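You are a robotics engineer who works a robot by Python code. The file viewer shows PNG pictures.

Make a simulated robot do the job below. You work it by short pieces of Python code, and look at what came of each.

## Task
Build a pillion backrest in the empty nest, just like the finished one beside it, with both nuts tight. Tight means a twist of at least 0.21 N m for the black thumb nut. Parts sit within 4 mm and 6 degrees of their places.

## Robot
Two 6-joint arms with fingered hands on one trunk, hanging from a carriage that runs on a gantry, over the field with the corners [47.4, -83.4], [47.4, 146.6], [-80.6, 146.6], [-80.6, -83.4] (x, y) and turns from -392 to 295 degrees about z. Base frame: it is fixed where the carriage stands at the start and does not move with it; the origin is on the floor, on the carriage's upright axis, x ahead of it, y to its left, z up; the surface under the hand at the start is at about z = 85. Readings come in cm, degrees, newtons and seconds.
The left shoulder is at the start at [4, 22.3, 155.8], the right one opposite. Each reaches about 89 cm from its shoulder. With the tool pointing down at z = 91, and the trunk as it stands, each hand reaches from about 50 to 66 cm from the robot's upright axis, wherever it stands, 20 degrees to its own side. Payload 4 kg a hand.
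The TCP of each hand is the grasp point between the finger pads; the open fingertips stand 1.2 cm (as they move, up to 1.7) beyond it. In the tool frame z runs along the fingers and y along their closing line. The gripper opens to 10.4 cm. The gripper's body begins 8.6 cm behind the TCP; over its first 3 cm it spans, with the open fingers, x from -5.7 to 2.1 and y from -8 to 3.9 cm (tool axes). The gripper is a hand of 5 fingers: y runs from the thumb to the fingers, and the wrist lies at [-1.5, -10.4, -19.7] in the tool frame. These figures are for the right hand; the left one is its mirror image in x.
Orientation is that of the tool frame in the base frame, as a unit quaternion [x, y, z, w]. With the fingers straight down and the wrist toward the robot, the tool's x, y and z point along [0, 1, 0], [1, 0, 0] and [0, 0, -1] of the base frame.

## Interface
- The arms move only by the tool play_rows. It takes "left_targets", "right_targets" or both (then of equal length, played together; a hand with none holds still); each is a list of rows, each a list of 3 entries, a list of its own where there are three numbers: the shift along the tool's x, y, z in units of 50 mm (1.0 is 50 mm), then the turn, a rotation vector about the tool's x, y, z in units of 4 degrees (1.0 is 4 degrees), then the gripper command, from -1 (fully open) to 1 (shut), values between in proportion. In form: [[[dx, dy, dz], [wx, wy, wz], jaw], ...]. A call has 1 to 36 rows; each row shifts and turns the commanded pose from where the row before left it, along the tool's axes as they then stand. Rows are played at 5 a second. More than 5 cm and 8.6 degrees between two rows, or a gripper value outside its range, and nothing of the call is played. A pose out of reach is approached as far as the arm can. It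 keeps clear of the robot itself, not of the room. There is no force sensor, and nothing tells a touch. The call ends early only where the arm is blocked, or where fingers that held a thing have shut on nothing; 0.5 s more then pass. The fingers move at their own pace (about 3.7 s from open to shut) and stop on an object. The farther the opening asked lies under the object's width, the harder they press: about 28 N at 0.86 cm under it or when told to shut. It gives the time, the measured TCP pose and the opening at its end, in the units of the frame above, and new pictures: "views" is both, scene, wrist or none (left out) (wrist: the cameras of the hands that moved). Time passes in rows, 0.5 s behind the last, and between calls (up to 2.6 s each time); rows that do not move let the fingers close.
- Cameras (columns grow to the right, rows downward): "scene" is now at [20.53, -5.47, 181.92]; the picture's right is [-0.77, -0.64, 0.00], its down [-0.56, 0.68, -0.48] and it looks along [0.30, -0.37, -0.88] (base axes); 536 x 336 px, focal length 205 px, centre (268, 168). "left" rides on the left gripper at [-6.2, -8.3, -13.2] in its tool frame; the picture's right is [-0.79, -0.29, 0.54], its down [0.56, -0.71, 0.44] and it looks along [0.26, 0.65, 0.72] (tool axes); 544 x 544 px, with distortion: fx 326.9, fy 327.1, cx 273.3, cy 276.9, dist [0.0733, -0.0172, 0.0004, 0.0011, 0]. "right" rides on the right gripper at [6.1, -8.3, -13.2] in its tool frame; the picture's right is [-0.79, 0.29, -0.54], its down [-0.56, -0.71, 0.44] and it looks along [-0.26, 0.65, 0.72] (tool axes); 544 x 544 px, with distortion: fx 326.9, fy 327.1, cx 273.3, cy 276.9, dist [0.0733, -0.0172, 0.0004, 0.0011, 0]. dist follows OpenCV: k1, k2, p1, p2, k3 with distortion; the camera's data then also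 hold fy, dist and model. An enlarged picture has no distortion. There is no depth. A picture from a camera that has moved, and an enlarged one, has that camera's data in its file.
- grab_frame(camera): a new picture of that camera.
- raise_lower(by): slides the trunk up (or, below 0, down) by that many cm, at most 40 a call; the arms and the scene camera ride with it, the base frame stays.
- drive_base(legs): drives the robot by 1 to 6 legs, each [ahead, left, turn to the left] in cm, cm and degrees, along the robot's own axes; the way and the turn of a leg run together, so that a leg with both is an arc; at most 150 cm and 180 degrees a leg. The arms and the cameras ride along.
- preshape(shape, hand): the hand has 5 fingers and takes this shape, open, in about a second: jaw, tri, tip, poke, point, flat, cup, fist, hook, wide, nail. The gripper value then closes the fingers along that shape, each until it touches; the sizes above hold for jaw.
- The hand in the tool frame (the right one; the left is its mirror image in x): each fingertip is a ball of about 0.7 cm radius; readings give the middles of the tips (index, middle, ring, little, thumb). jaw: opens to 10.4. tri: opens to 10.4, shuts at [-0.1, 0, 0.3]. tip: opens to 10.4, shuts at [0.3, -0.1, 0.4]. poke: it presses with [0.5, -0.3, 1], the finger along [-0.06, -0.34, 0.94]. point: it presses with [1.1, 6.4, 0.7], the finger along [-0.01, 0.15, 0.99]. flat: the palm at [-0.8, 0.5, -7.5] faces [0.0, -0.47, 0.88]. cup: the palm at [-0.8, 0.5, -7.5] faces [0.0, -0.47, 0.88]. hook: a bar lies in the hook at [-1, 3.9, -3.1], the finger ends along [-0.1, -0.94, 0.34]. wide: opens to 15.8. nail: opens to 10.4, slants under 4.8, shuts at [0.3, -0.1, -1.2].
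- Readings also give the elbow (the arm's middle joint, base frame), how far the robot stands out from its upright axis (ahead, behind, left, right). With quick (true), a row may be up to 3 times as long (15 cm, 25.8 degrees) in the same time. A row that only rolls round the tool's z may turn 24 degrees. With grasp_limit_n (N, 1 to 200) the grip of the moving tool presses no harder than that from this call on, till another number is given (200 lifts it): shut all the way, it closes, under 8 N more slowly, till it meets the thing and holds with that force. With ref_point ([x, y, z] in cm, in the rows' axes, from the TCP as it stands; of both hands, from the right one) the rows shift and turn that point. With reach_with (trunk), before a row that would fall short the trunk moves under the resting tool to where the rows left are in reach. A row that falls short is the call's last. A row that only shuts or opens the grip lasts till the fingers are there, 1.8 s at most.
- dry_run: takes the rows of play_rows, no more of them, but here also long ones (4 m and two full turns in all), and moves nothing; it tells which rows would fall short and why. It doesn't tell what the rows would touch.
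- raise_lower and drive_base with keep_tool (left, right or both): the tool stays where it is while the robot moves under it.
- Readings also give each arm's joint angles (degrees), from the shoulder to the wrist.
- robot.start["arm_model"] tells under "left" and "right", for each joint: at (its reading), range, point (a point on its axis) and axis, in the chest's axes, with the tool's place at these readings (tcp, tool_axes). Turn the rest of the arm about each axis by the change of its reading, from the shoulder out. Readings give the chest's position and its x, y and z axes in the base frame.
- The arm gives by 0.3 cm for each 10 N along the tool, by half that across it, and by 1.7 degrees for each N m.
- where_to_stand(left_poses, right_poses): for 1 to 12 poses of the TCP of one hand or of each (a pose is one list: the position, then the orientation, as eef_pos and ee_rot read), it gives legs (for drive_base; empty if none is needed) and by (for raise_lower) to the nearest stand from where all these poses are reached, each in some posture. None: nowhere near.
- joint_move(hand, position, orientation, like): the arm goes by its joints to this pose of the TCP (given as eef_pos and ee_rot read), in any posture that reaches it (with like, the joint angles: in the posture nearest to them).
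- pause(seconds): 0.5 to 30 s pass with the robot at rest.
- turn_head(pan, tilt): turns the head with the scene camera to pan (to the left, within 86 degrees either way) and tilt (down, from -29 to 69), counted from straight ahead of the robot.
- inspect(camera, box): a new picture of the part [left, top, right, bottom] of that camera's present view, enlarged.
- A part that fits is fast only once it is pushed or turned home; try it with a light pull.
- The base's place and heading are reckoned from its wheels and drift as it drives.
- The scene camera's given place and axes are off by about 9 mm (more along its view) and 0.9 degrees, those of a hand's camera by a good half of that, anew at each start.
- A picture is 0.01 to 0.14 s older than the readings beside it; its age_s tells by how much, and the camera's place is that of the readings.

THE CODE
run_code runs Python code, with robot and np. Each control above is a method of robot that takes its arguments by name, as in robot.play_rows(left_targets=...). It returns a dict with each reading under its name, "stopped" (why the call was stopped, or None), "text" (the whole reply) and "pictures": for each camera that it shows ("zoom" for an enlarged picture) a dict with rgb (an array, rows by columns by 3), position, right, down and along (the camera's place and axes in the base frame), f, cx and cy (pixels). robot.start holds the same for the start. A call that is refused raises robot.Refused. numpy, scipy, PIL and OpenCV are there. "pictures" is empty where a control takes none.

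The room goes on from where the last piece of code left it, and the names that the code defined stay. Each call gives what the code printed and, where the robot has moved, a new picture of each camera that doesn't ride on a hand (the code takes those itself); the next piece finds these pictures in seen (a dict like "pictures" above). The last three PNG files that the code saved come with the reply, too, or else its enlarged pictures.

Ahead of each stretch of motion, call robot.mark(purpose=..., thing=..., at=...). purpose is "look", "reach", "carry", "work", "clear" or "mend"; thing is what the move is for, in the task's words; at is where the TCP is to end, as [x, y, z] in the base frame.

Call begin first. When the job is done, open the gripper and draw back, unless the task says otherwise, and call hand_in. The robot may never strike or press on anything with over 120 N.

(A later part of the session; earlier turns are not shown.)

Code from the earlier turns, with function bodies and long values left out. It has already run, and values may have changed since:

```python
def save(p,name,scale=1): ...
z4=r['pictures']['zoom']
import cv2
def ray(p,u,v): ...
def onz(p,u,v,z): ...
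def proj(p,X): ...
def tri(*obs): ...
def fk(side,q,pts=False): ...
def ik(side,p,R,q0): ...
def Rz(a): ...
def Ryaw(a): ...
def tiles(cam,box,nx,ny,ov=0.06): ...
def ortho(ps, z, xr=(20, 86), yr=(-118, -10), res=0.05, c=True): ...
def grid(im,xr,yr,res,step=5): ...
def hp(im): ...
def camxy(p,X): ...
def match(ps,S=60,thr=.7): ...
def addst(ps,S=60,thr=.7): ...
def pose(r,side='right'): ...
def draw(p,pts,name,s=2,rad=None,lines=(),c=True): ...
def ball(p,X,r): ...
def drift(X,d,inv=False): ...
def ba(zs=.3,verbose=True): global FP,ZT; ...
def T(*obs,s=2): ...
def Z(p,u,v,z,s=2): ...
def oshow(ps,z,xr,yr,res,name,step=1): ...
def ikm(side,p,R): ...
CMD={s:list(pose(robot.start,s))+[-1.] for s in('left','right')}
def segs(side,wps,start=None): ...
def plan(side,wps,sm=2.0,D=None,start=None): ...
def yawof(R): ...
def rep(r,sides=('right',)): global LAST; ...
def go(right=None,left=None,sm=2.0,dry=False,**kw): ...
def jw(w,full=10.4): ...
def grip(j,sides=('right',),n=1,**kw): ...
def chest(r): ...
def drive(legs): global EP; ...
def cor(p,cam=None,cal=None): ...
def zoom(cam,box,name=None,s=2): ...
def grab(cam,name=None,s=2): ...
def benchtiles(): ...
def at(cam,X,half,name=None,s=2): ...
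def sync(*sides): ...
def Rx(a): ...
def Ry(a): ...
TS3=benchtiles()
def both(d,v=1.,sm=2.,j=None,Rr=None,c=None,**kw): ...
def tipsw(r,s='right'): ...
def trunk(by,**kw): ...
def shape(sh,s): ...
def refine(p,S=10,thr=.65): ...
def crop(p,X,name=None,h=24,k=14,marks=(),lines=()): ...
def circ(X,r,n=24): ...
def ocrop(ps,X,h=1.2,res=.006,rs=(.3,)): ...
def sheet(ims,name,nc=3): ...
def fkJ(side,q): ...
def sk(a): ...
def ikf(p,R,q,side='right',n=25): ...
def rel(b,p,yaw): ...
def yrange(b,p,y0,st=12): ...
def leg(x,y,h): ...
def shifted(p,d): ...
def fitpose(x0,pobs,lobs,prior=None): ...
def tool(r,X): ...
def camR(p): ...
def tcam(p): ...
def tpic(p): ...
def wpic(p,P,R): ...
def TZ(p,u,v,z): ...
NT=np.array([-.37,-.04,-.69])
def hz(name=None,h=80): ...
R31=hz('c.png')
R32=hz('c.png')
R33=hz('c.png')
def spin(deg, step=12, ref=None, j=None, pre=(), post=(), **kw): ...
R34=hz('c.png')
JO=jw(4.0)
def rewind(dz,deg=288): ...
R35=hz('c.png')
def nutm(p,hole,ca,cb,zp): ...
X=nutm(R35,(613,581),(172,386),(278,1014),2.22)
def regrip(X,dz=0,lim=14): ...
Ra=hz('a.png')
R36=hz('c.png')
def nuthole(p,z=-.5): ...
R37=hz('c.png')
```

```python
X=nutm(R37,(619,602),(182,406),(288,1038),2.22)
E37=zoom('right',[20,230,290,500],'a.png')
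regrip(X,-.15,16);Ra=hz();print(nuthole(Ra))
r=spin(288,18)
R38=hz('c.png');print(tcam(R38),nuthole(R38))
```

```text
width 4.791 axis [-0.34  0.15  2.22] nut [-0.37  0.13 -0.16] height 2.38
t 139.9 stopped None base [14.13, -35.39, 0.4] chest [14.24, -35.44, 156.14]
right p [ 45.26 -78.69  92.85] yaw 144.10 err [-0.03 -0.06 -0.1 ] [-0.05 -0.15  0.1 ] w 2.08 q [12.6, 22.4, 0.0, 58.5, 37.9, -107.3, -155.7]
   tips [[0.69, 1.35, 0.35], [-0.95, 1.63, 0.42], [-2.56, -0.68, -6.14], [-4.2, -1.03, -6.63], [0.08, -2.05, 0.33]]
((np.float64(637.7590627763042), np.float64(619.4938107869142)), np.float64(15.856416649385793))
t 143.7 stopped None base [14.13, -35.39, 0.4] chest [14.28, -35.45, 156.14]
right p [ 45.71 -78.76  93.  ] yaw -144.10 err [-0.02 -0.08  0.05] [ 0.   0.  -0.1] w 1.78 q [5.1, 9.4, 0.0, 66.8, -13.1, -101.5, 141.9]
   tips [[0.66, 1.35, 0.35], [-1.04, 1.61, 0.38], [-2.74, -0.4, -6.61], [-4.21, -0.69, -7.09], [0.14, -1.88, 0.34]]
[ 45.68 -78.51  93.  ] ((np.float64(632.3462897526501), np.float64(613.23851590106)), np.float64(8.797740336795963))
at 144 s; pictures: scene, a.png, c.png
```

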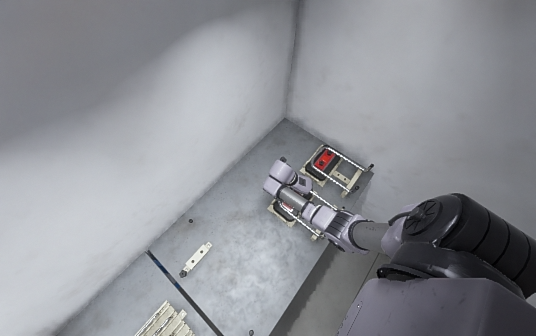

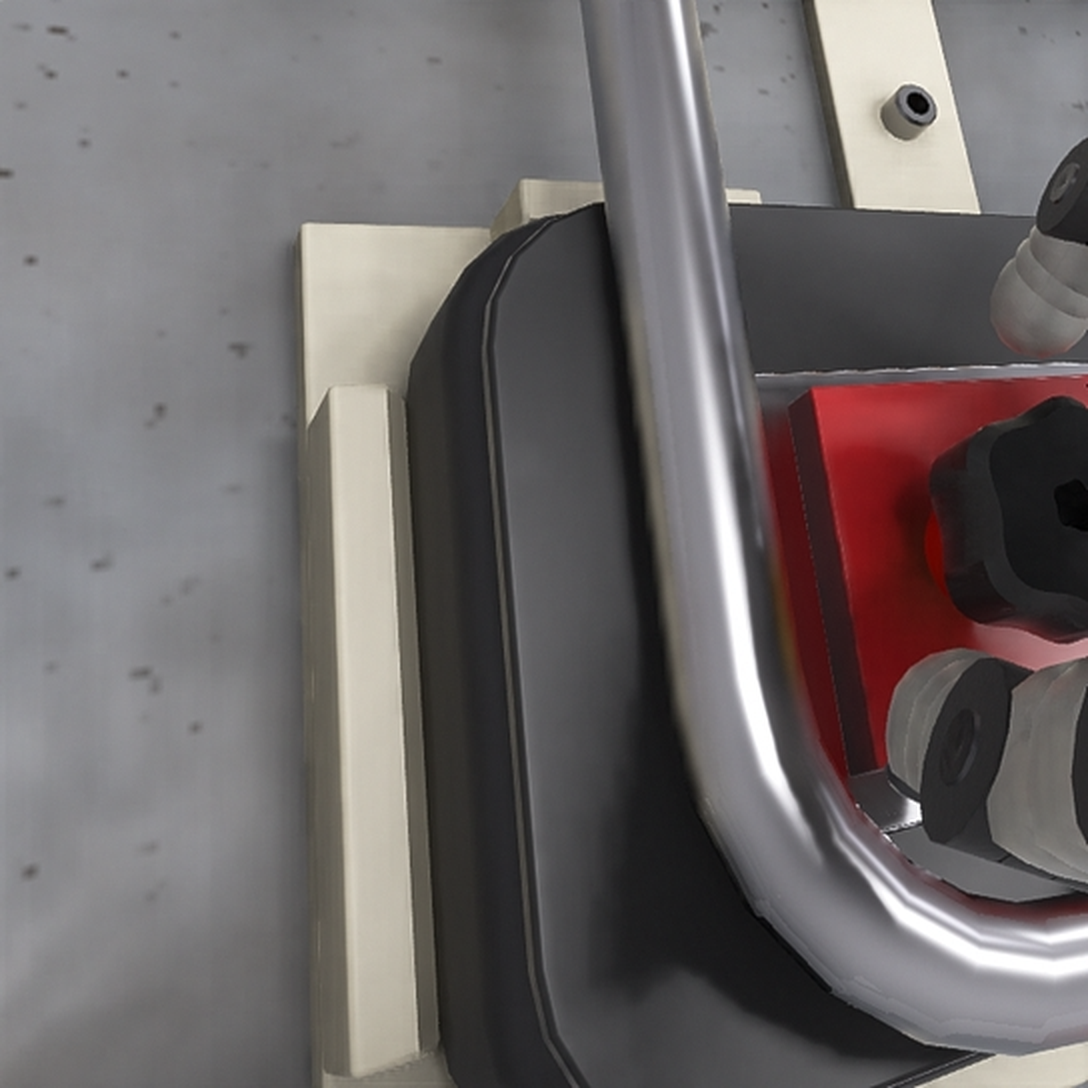

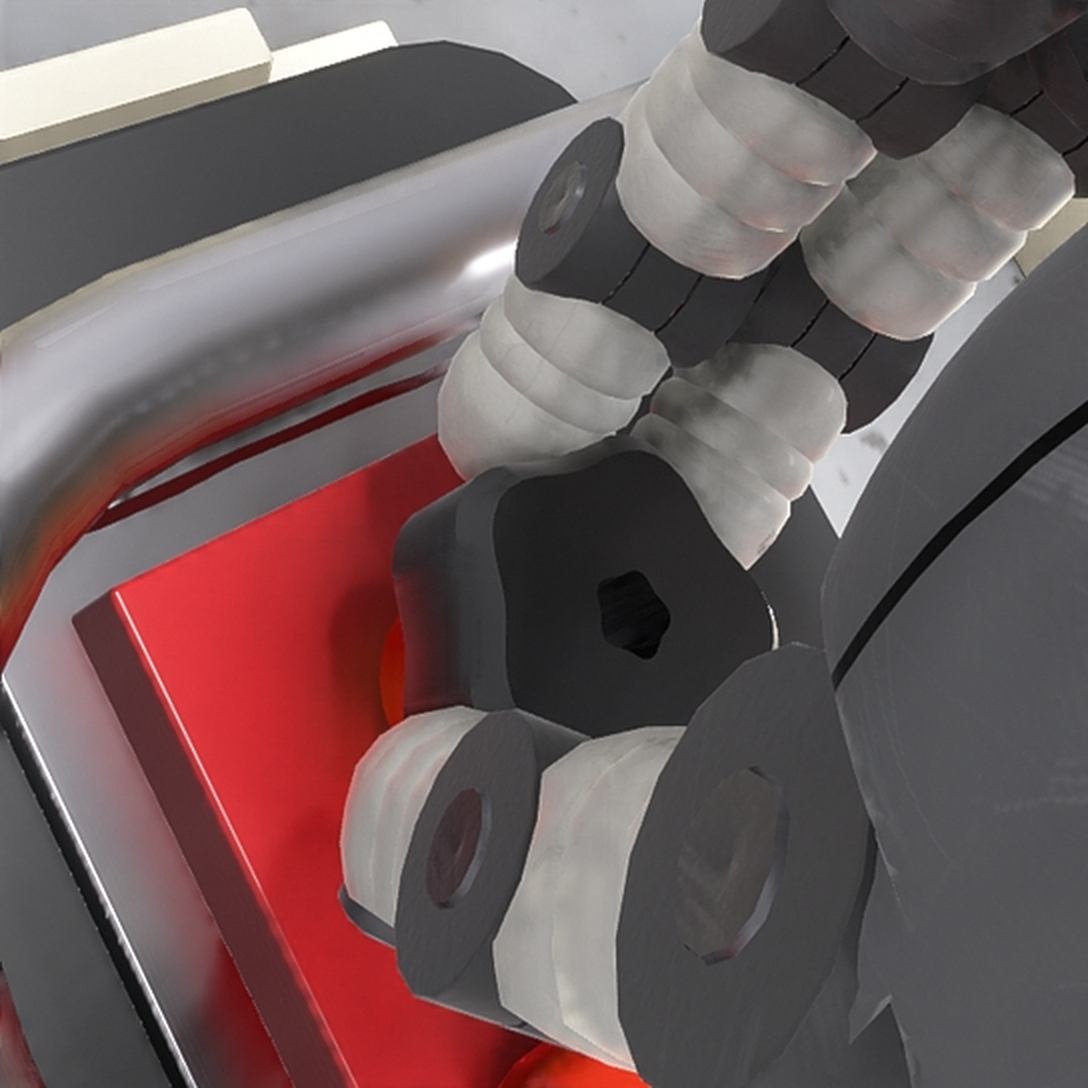

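```python
def rewind(d,deg=288):
    d=np.array(d,float);pre=[[[0,0,0],[0,0,0],JO]]
    if np.abs(d).max()>0: pre+=[[(CMD['right'][1].T@d/5).tolist(),[0,0,0],JO]];CMD['right'][0]=CMD['right'][0]+d
    return spin(-deg,22,j=JO,pre=pre)
r=rewind([.1,0,.1])
R39=hz('c.png');print(tcam(R39),nuthole(R39));E39=zoom('right',[20,230,290,500])
def padtop(E,zp):
    return ortho([wpic(E,np.array([0,0,zp]),Ryaw(144))],0,(-7,7),(-8,2),.01)
a=padtop(E37,3.37);b=padtop(E39,3.32);sheet([a,b],'a.png',2)
```

```text
t 148.6 stopped None base [14.13, -35.39, 0.4] chest [14.24, -35.43, 156.15]
right p [ 45.28 -78.72  93.13] yaw 144.16 err [-0.11 -0.09  0.08] [ 0.16 -0.31  0.16] w 3.95 q [12.6, 22.5, 0.0, 58.9, 38.2, -107.5, -155.6]
   tips [[0.75, 2.7, 0.41], [-0.99, 2.68, 0.4], [-2.63, -0.73, -5.54], [-4.19, -0.94, -6.21], [0.01, -2.84, 0.33]]
[ 45.44 -78.44  93.12] ((np.float64(615.5945454545455), np.float64(601.6527272727272)), np.float64(8.4520904594634))
at 149 s; pictures: scene, c.png, a.png
```

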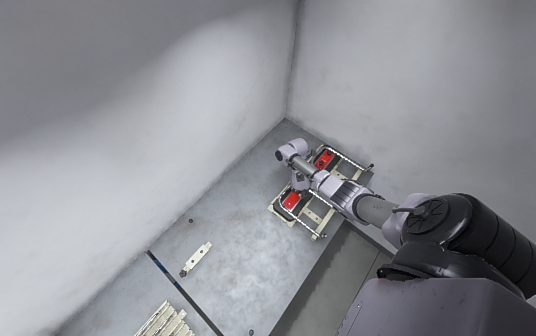

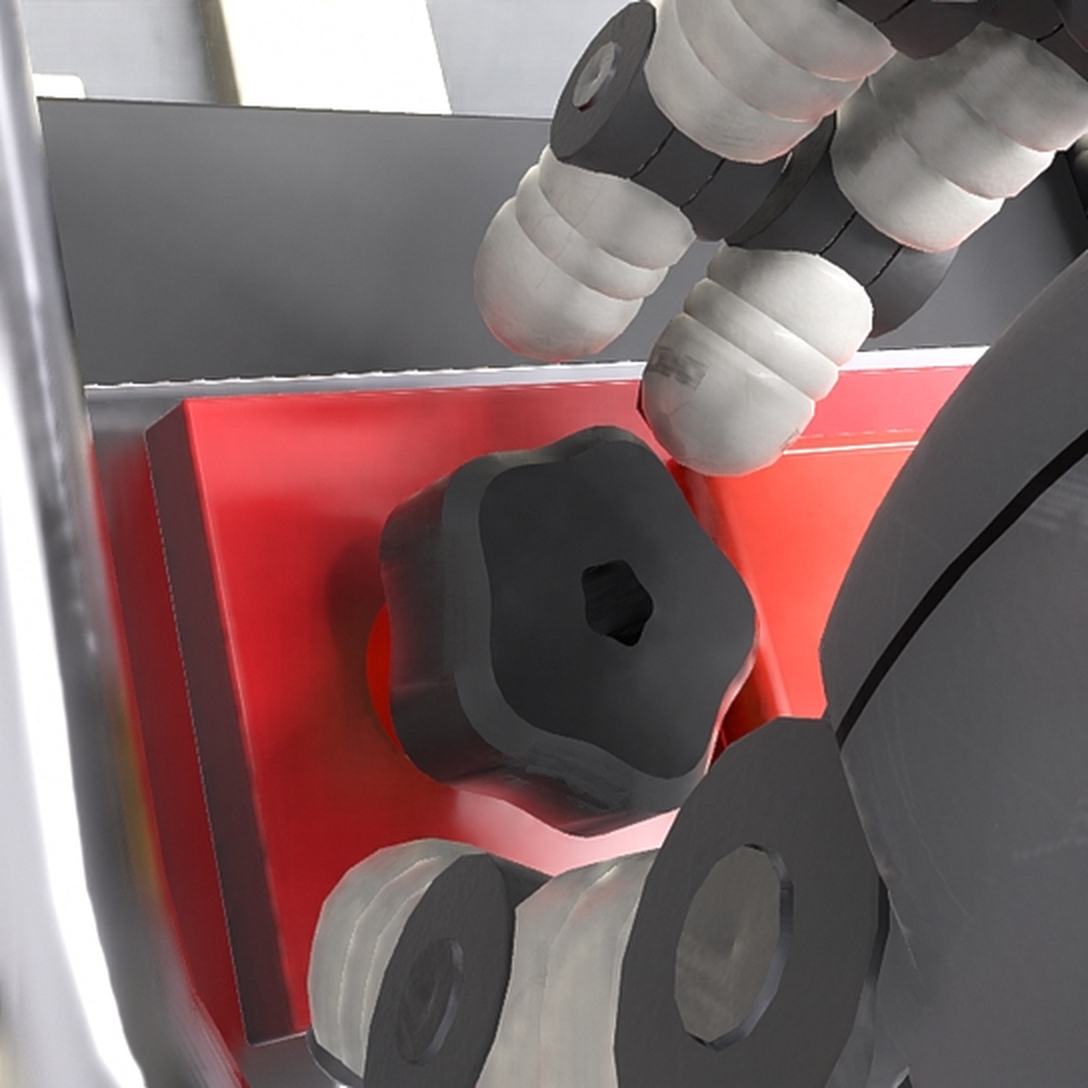

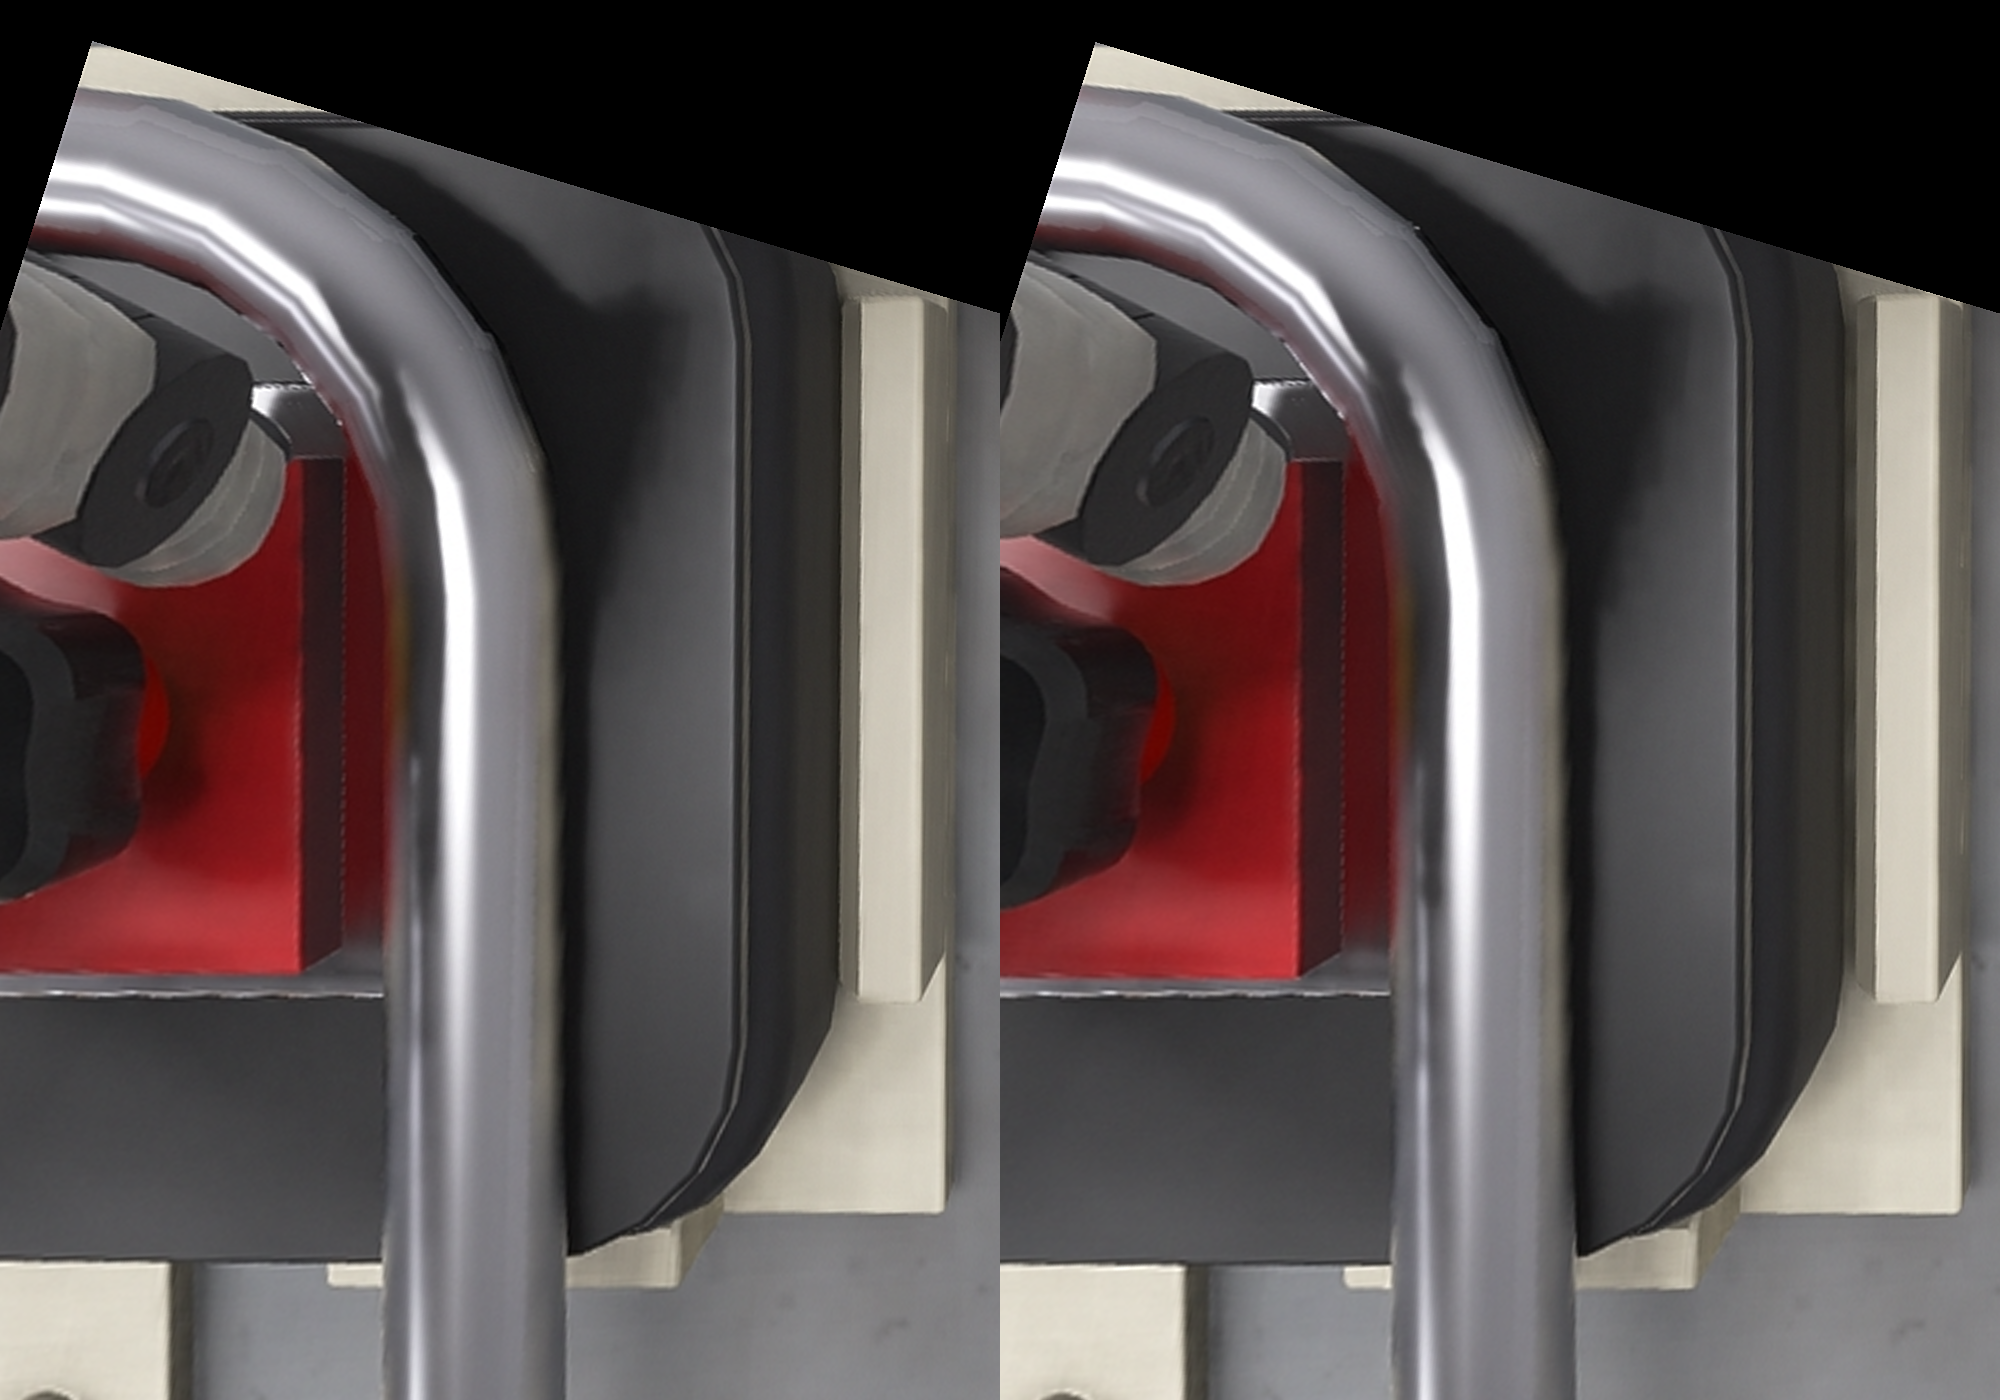

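```python
def nuth(p,zp,ax,yaw=144):
    h,a=nuthole(p);o,d=ray(cor(wpic(p,np.array([0,0,zp]),Ryaw(yaw))),h[0]/2-.25,h[1]/2-.25);t=((ax-o[:2])@d[:2])/(d[:2]@d[:2]);return o+t*d
print(nuth(R37,3.37,np.array([.09,.34])),nuth(R39,3.32,np.array([.06,.29])))
for p in(R35,R37,R39):
    pass
sm_=refine(at('scene',[46,-100,92],40,'b.png'))
sheet([grid(ortho(p,93.15,(40,52),(-111,-92),.02),(40,52),(-111,-92),.02,1) for p in([sm_],TS3,[z4])]+[grid(ortho([sm_],90.97,(40,52),(-111,-92),.02),(40,52),(-111,-92),.02,1)],'a.png',2)
```

```text
[0.11 0.34 3.55] [0.11 0.3  3.53]
ref 7 [-0.01  0.01] [0.02 0.01]
at 149 s; pictures: b.png, a.png
```

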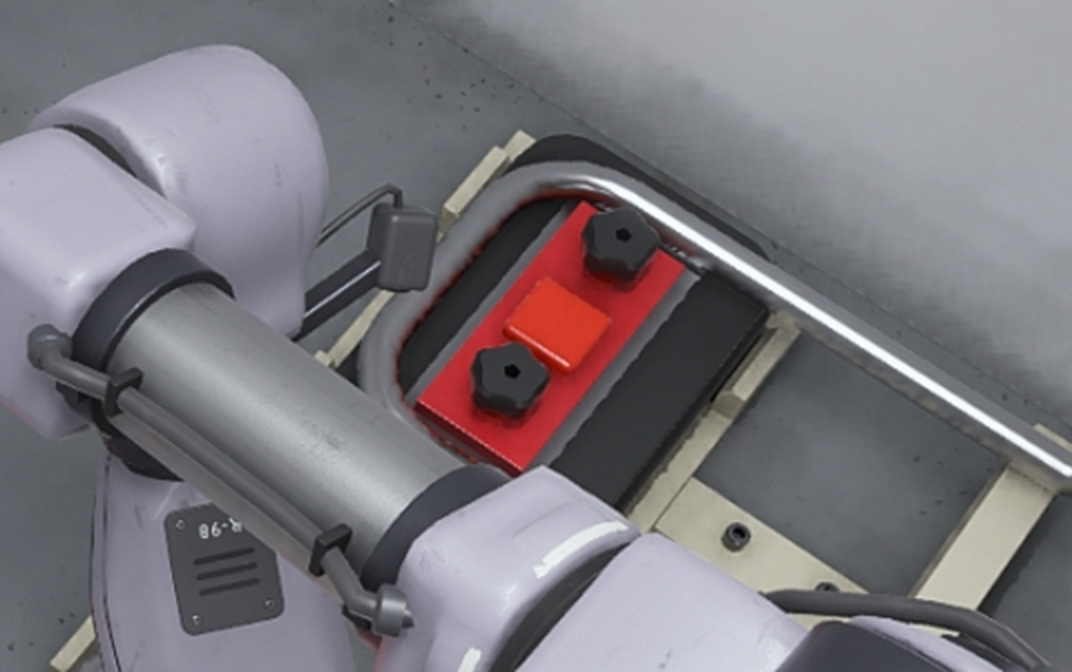

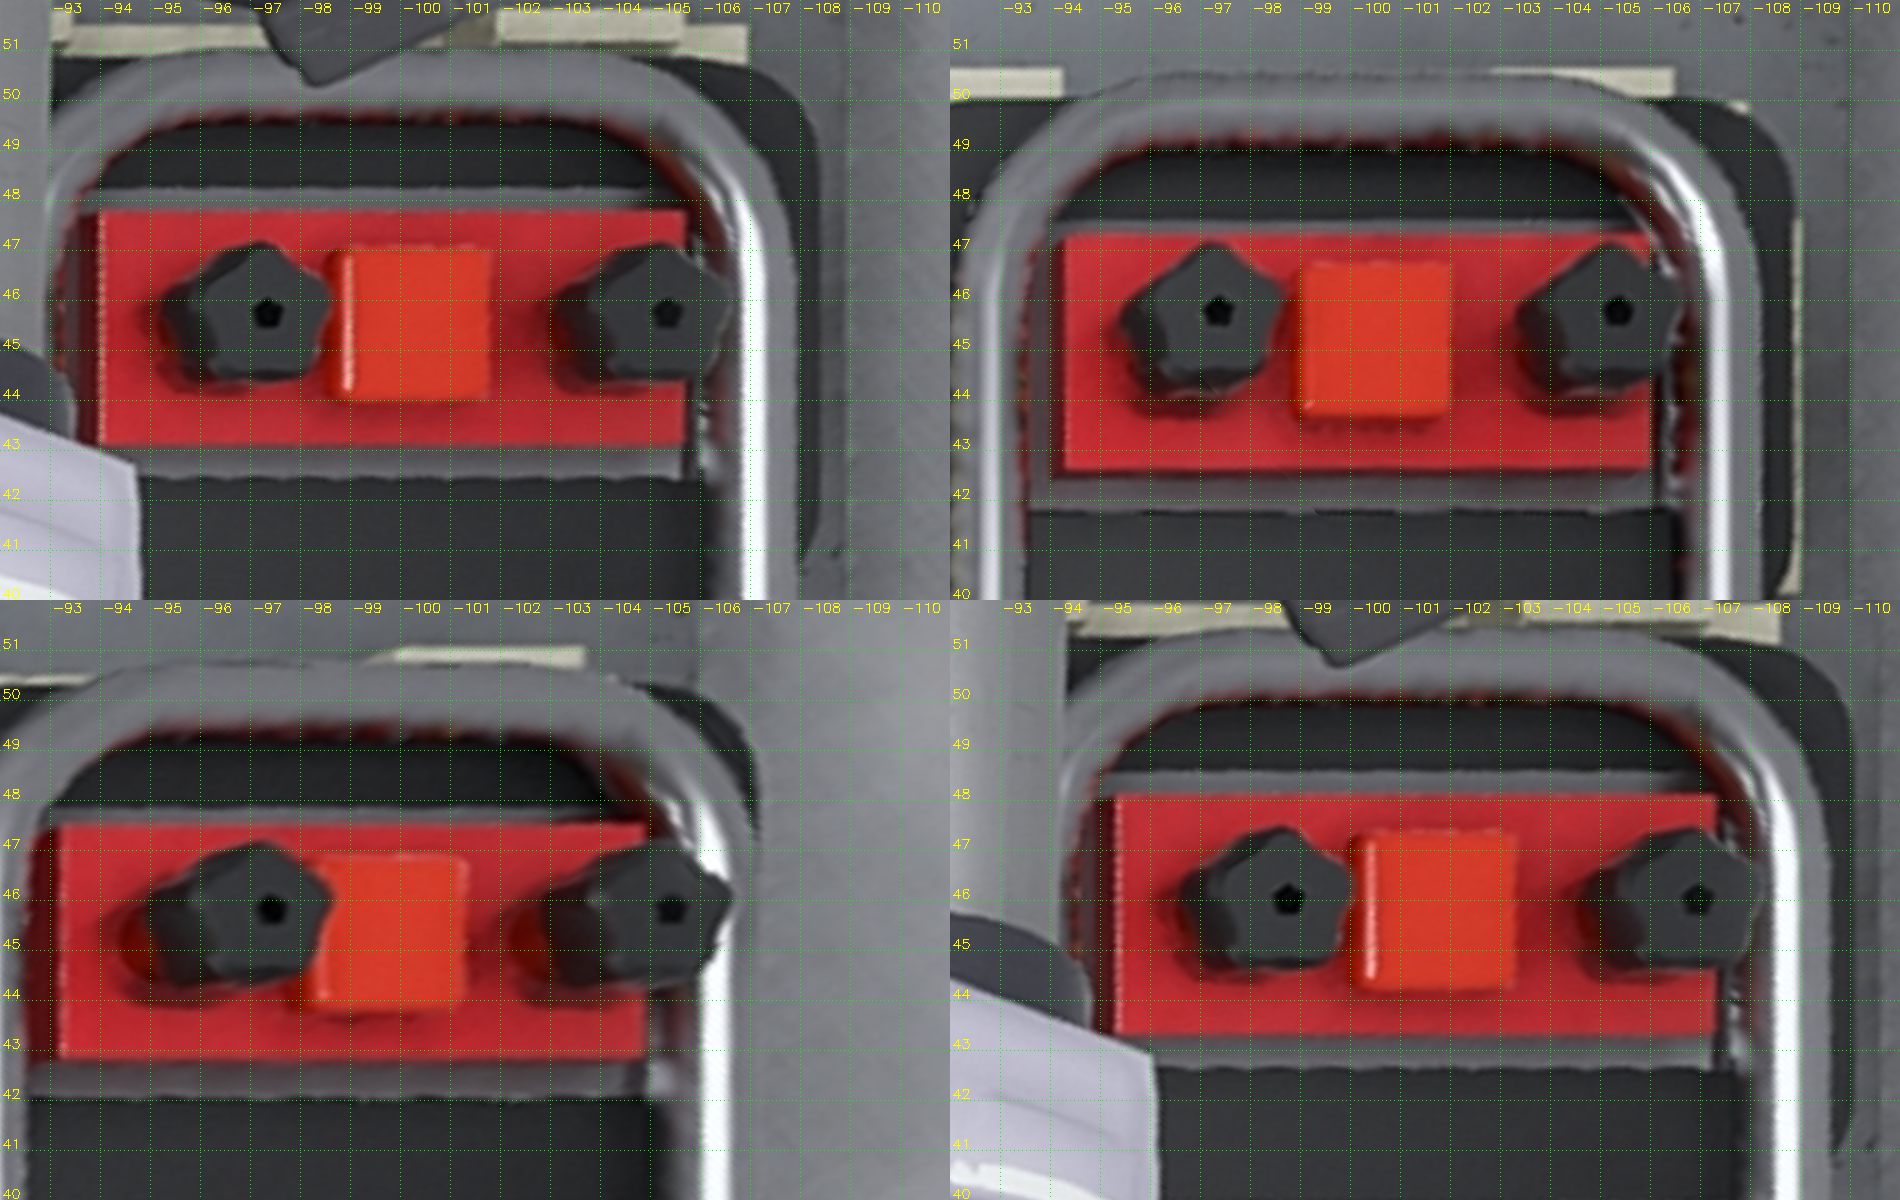

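```python
X=nutm(R39,(616,602),(185,400),(289,1034),2.17)
r=grip(1,grasp_limit_n=16);Ra=hz();print(nuthole(Ra))
CMD['right'][0]=CMD['right'][0]+[0,0,-.2]
r=spin(288,18,pre=[[[0,0,.2/5],[0,0,0],1]])
R40=hz('c.png');print(tcam(R40),nuthole(R40))
```

```text
width 4.800 axis [-0.32  0.17  2.17] nut [-0.36  0.14 -0.13] height 2.30
t 150.1 stopped None base [14.13, -35.39, 0.4] chest [14.23, -35.43, 156.14]
right p [ 45.28 -78.57  92.95] yaw 143.85 err [-0.11  0.06 -0.1 ] [ 0.15 -0.05 -0.15] w 1.94 q [12.5, 22.5, 0.0, 58.9, 38.2, -107.5, -155.3]
   tips [[0.76, 1.39, 0.36], [-0.97, 1.6, 0.48], [-2.66, -0.75, -5.99], [-4.27, -0.93, -6.5], [-0.01, -1.84, 0.29]]
((np.float64(620.1021505376344), np.float64(617.31541218638)), np.float64(8.871791439752405))
t 154.2 stopped None base [14.13, -35.39, 0.4] chest [14.24, -35.45, 156.14]
right p [ 45.84 -78.73  92.8 ] yaw -143.90 err [ 0.01 -0.05 -0.05] [-0.1 -0.2  0.1] w 1.9 q [5.2, 9.4, 0.0, 66.7, -13.3, -101.2, 141.8]
   tips [[0.76, 1.39, 0.36], [-0.97, 1.6, 0.48], [-2.67, -0.45, -6.63], [-4.2, -0.72, -7.05], [0.15, -1.91, 0.26]]
[ 45.74 -78.8   92.92] ((np.float64(625.6744604316547), np.float64(610.293165467626)), np.float64(10.748985173046453))
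at 154 s; pictures: scene, c.png
```

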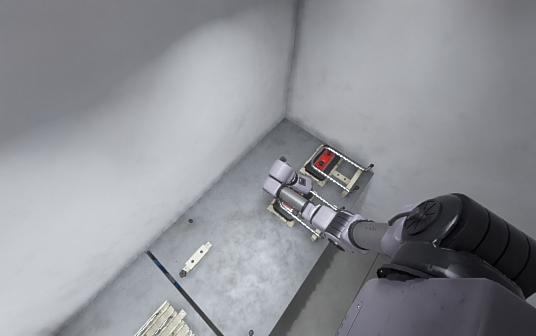

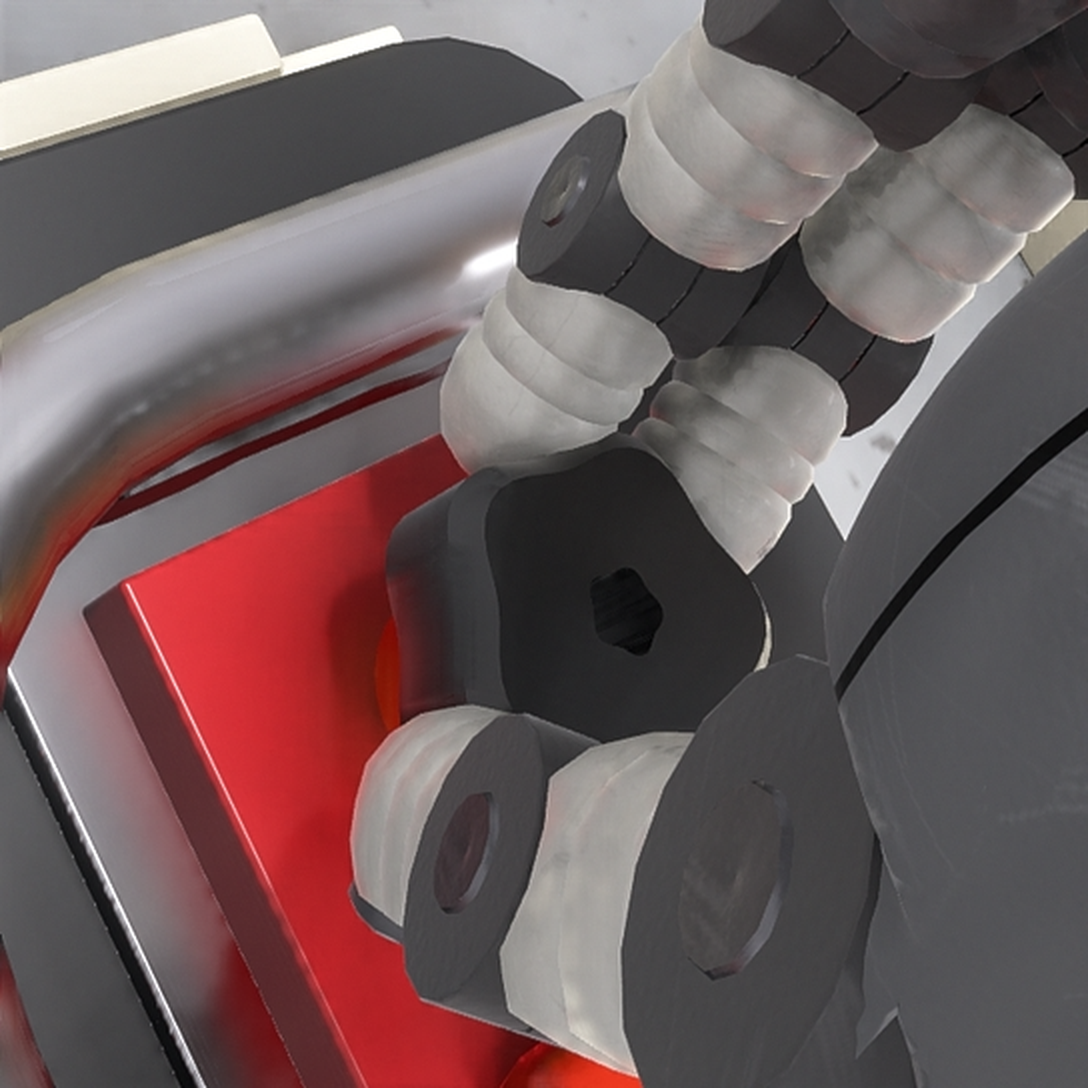

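```python
r=rewind([0.03,0,.15])
R41=hz('c.png');print(tcam(R41),nuthole(R41));E41=zoom('right',[20,230,290,500])
r=grip(1,grasp_limit_n=16);Ra=hz();print(nuthole(Ra))
CMD['right'][0]=CMD['right'][0]+[0,0,-.15]
r=spin(144,18,pre=[[[0,0,.15/5],[0,0,0],1]])
R42=hz('a.png');print(tcam(R42),nuthole(R42));s33=refine(at('scene',[49,-76,92],44,'b.png'))
```

```text
t 159.2 stopped None base [14.13, -35.39, 0.4] chest [14.24, -35.43, 156.15]
right p [ 45.35 -78.6   93.18] yaw 144.16 err [-0.07  0.03  0.18] [ 0.   -0.26  0.16] w 4.1 q [12.3, 22.5, 0.0, 59.3, 38.1, -107.4, -155.6]
   tips [[0.83, 2.7, 0.36], [-0.96, 2.68, 0.35], [-2.63, -0.71, -5.63], [-4.2, -1.04, -6.12], [-0.08, -2.8, 0.29]]
[ 45.33 -78.53  92.95] ((np.float64(600.5897887323944), np.float64(617.1091549295775)), np.float64(9.922141685253628))
t 160.9 stopped None base [14.13, -35.39, 0.4] chest [14.23, -35.43, 156.15]
right p [ 45.35 -78.61  93.14] yaw 144.10 err [-0.07  0.02  0.14] [0.  0.  0.1] w 1.92 q [12.5, 22.4, 0.0, 58.8, 37.9, -107.4, -155.5]
   tips [[0.74, 1.56, 0.43], [-0.96, 1.53, 0.4], [-2.67, -0.72, -6.12], [-4.15, -1.02, -6.61], [-0.01, -1.99, 0.3]]
((np.float64(608.2326297273527), np.float64(618.7005277044855)), np.float64(9.31293725832257))
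t 163.5 stopped None base [14.13, -35.4, 0.4] chest [14.25, -35.48, 156.15]
right p [ 45.76 -78.14  93.08] yaw -0.08 err [ 0.05 -0.15  0.23] [ 0.08 -0.08 -0.08] w 1.86 q [-26.0, 26.1, 0.0, 93.3, 23.1, -30.0, 3.6]
   tips [[0.65, 1.35, 0.41], [-0.96, 1.53, 0.4], [-2.72, -0.47, -6.49], [-4.33, -0.75, -7.13], [-0.08, -1.98, 0.3]]
[ 45.7  -78.05  92.89] ((np.float64(613.1772486772487), np.float64(620.741622574956)), np.float64(11.36729954141626))
ref 48 [-0.06 -0.02] [0.07 0.07]
at 164 s; pictures: scene, c.png, a.png, b.png
```

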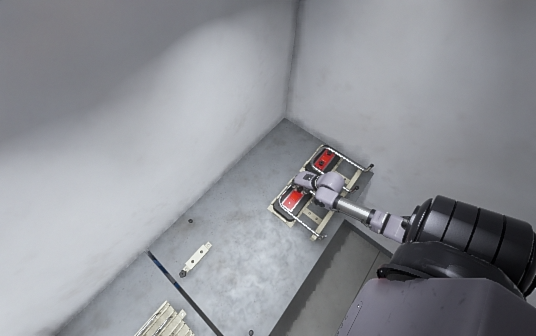

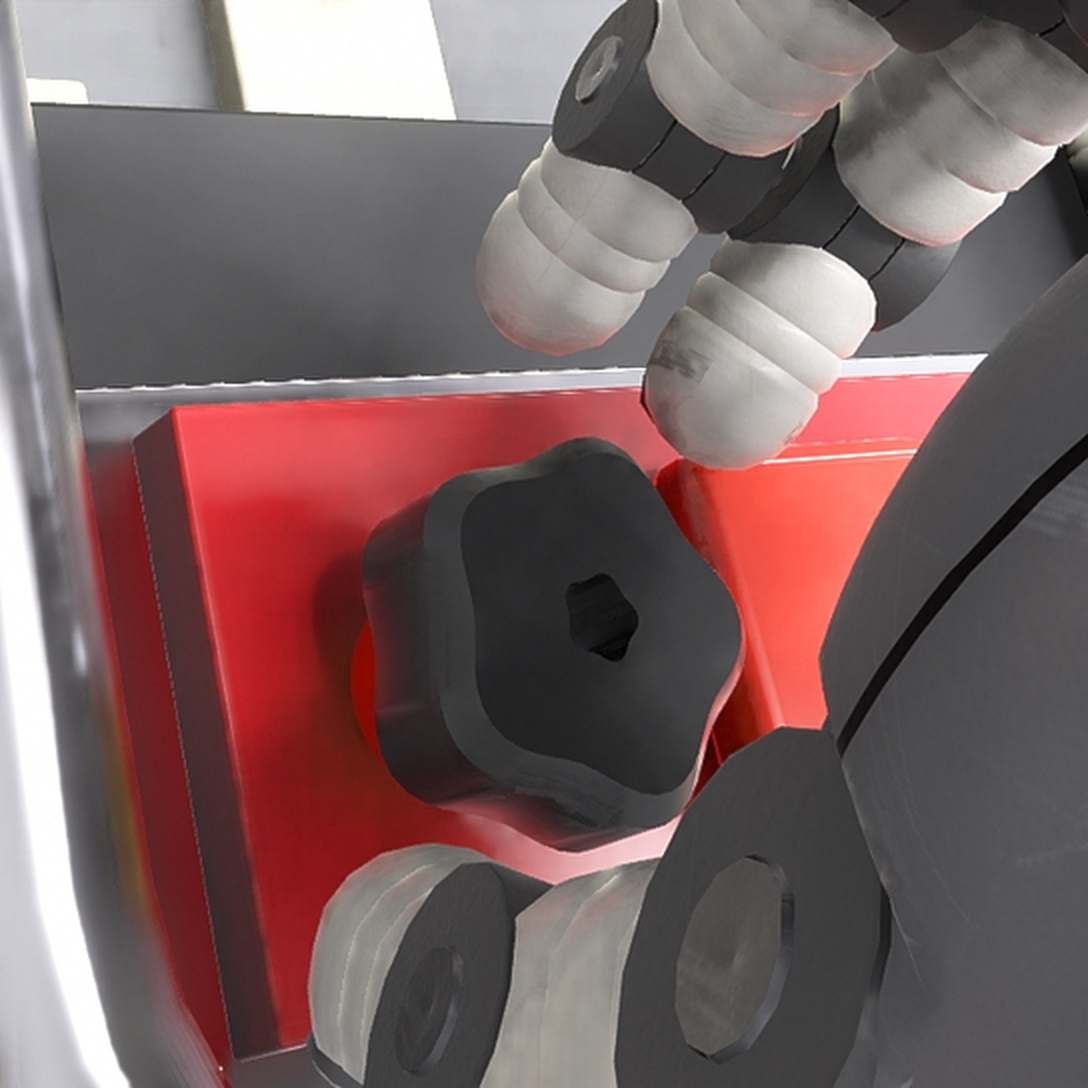

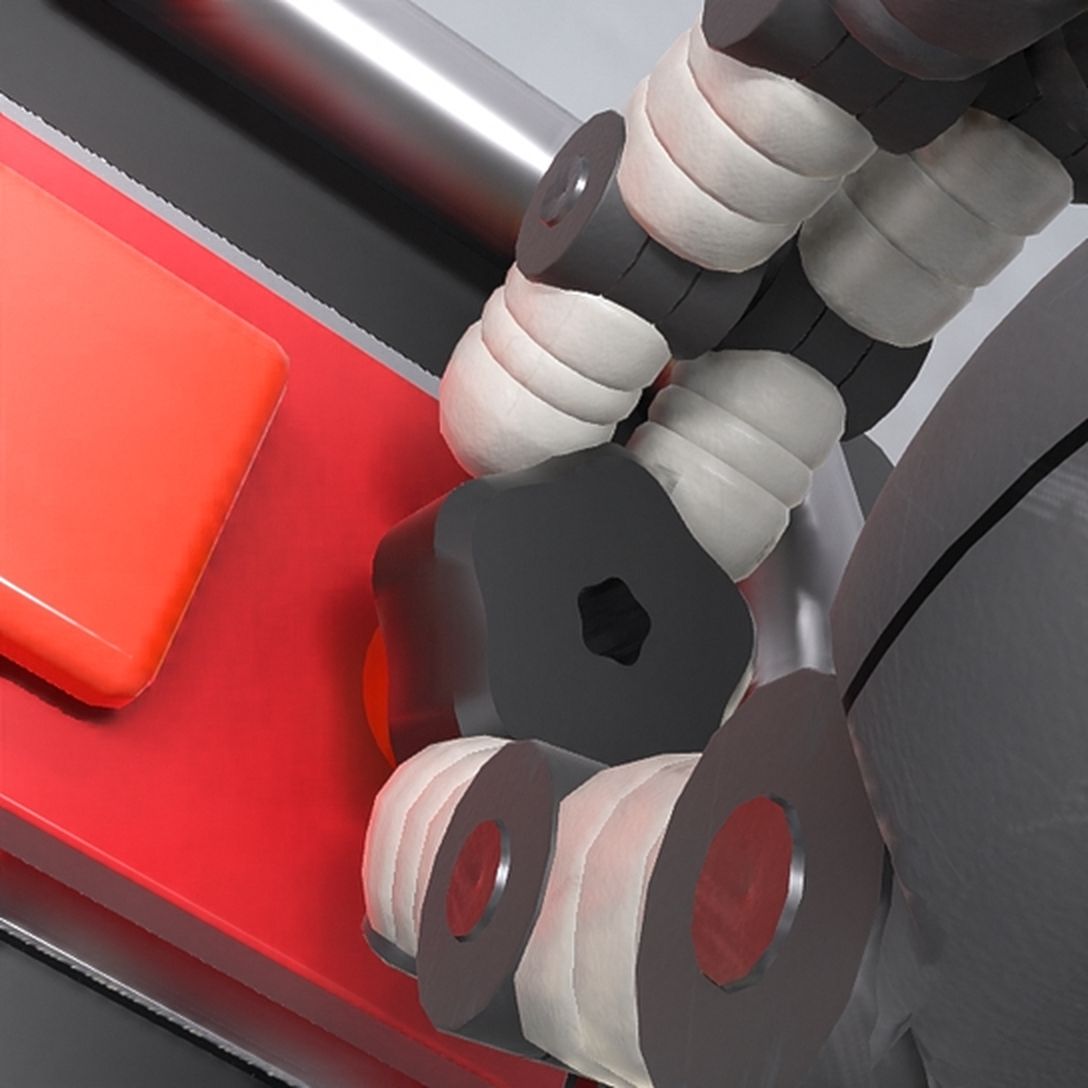

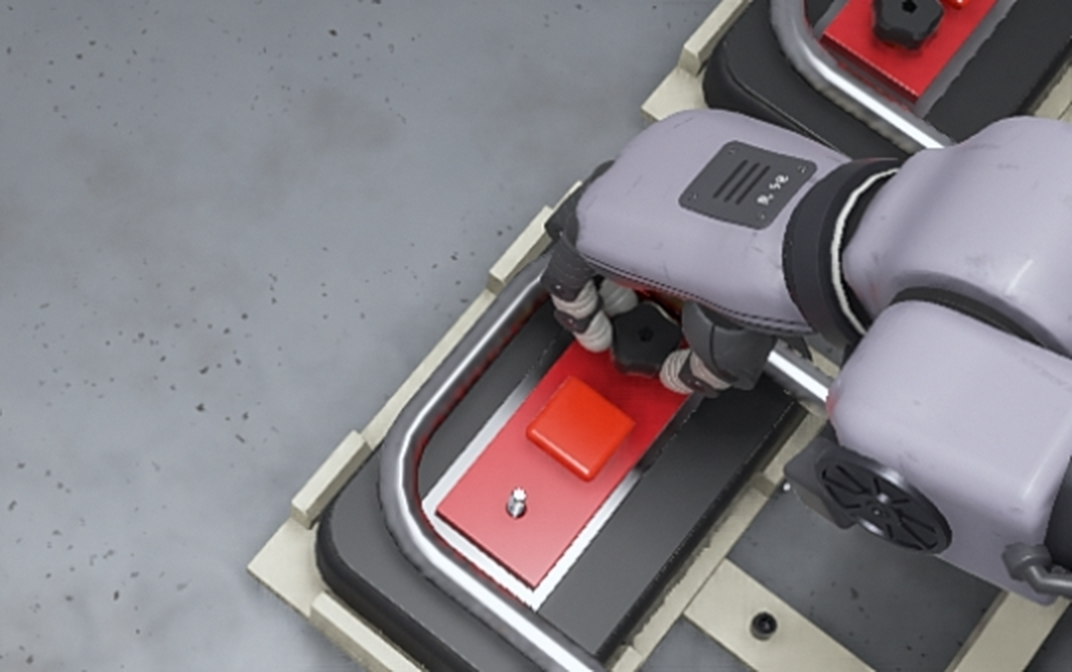

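```python
sa_=Z(s33,519,494,92.27);print(sa_,[Z(s33,646,335,z) for z in(93.15,93.3)])
r=spin(144,18)
R43=hz('a.png');print(tcam(R43),nuthole(R43))
```

```text
[ 45.57 -70.37  92.27] [array([ 45.54, -78.34,  93.15]), array([ 45.52, -78.27,  93.3 ])]
t 165.7 stopped None base [14.13, -35.39, 0.4] chest [14.25, -35.45, 156.15]
right p [ 45.72 -78.73  92.88] yaw -143.75 err [-0.14 -0.05  0.03] [ 0.1  -0.05  0.25] w 1.8 q [5.2, 9.3, 0.0, 66.6, -13.3, -101.4, 141.8]
   tips [[0.65, 1.35, 0.41], [-0.96, 1.53, 0.4], [-2.69, -0.39, -6.61], [-4.28, -0.71, -7.18], [0.04, -2.04, 0.31]]
[ 45.75 -78.52  92.96] ((np.float64(610.5885608856089), np.float64(617.4335793357934)), np.float64(10.280777723518561))
at 166 s; pictures: scene, a.png
```

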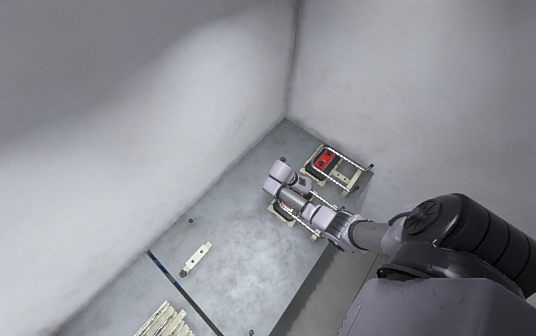

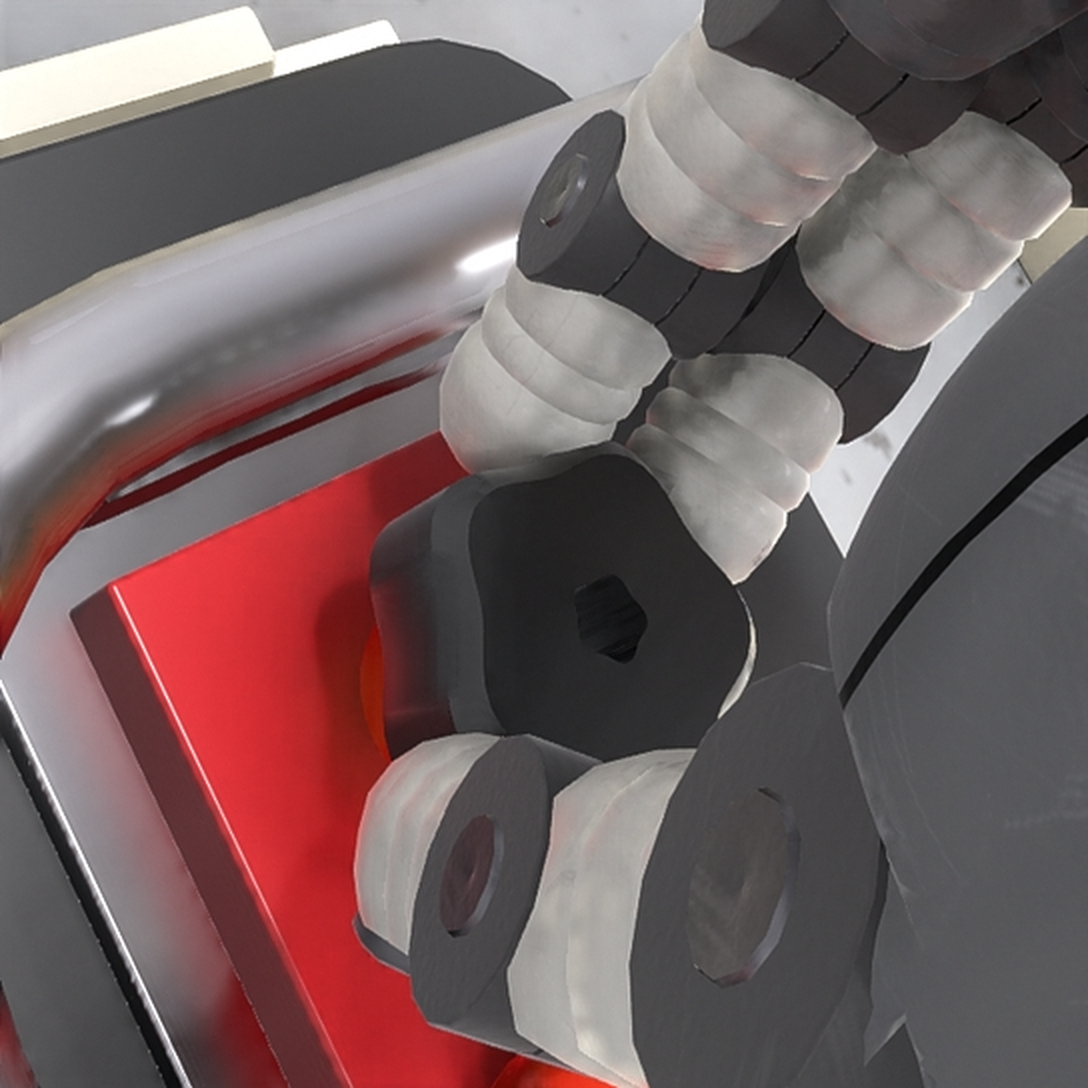

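```python
r=rewind([0.05,0,.1])
R44=hz();print(tcam(R44),nuthole(R44))
def regrip2(dz,lim):
    p,R,_=CMD['right'];CMD['right']=[p+[0,0,dz],R,1]
    r=robot.play_rows(right_targets=[[[0,0,-dz/5],[0,0,0],jw(3.0)],[[0,0,0],[0,0,0],1]],grasp_limit_n=lim);rep(r);return r
regrip2(-.2,24);Ra=hz('c.png');a0=nuthole(Ra)[1];print(a0)
def feel(a0,steps,thr=9):
    for s_ in steps:
        r=spin(s_,17);p=hz('a.png');h,a=nuthole(p);lag=(a-a0+20)%72-20;ye=yawof(pose(r)[1])-yawof(CMD['right'][1])
        print('>> lag %.1f yawerr %.2f'%(lag,ye),np.round(h))
        if abs(lag)>thr or r['stopped']: break
    return p
R45=feel(a0,[48]*6);s34=refine(at('scene',[49,-76,92],44,'b.png'))
```

```text
t 170.6 stopped None base [14.13, -35.39, 0.4] chest [14.24, -35.44, 156.15]
right p [ 45.46 -78.57  93.07] yaw 144.16 err [-0.01  0.06  0.12] [ 0.21 -0.15  0.16] w 4.08 q [12.9, 22.4, 0.0, 58.2, 38.0, -107.3, -155.9]
   tips [[0.8, 2.73, 0.37], [-1.06, 2.84, 0.36], [-2.55, -0.68, -5.57], [-4.25, -0.96, -6.17], [0.03, -2.78, 0.34]]
[ 45.62 -78.5   92.94] ((np.float64(611.1179775280899), np.float64(598.1179775280899)), np.float64(10.375150096915444))
t 172.5 stopped None base [14.13, -35.39, 0.4] chest [14.23, -35.44, 156.14]
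right p [ 45.27 -78.59  92.78] yaw 143.85 err [-0.2   0.04  0.03] [ 0.1   0.05 -0.15] w 1.96 q [13.4, 22.2, 0.0, 56.9, 37.5, -106.8, -156.2]
   tips [[0.68, 1.54, 0.3], [-1.02, 1.7, 0.42], [-2.58, -0.63, -6.01], [-4.24, -0.87, -6.57], [-0.03, -1.79, 0.29]]
9.675726999006926
t 173.9 stopped None base [14.13, -35.39, 0.4] chest [14.22, -35.44, 156.14]
right p [ 45.3  -78.31  92.62] yaw 95.96 err [-0.05  0.05 -0.13] [ 0.1   0.35 -0.04] w 1.73 q [1.2, 32.7, 0.0, 68.5, 69.3, -87.0, -113.8]
   tips [[0.74, 1.43, 0.34], [-1.02, 1.7, 0.42], [-2.7, -0.47, -6.58], [-4.28, -0.66, -7.09], [-0.17, -1.73, 0.25]]
>> lag 7.0 yawerr -0.04 [649. 600.]
t 175.1 stopped None base [14.13, -35.39, 0.4] chest [14.21, -35.43, 156.14]
right p [ 45.24 -78.17  92.65] yaw 48.16 err [-0.23 -0.09 -0.1 ] [ 0.07 -0.15  0.16] w 1.69 q [-17.4, 37.8, 0.0, 85.6, 76.2, -50.0, -70.6]
   tips [[0.74, 1.43, 0.34], [-1.02, 1.7, 0.42], [-2.7, -0.47, -6.58], [-4.28, -0.66, -7.09], [-0.17, -1.73, 0.25]]
>> lag 9.7 yawerr 0.16 [648. 601.]
ref 52 [-0.04 -0.02] [0.01 0.04]
at 175 s; pictures: scene, c.png, a.png, b.png
```

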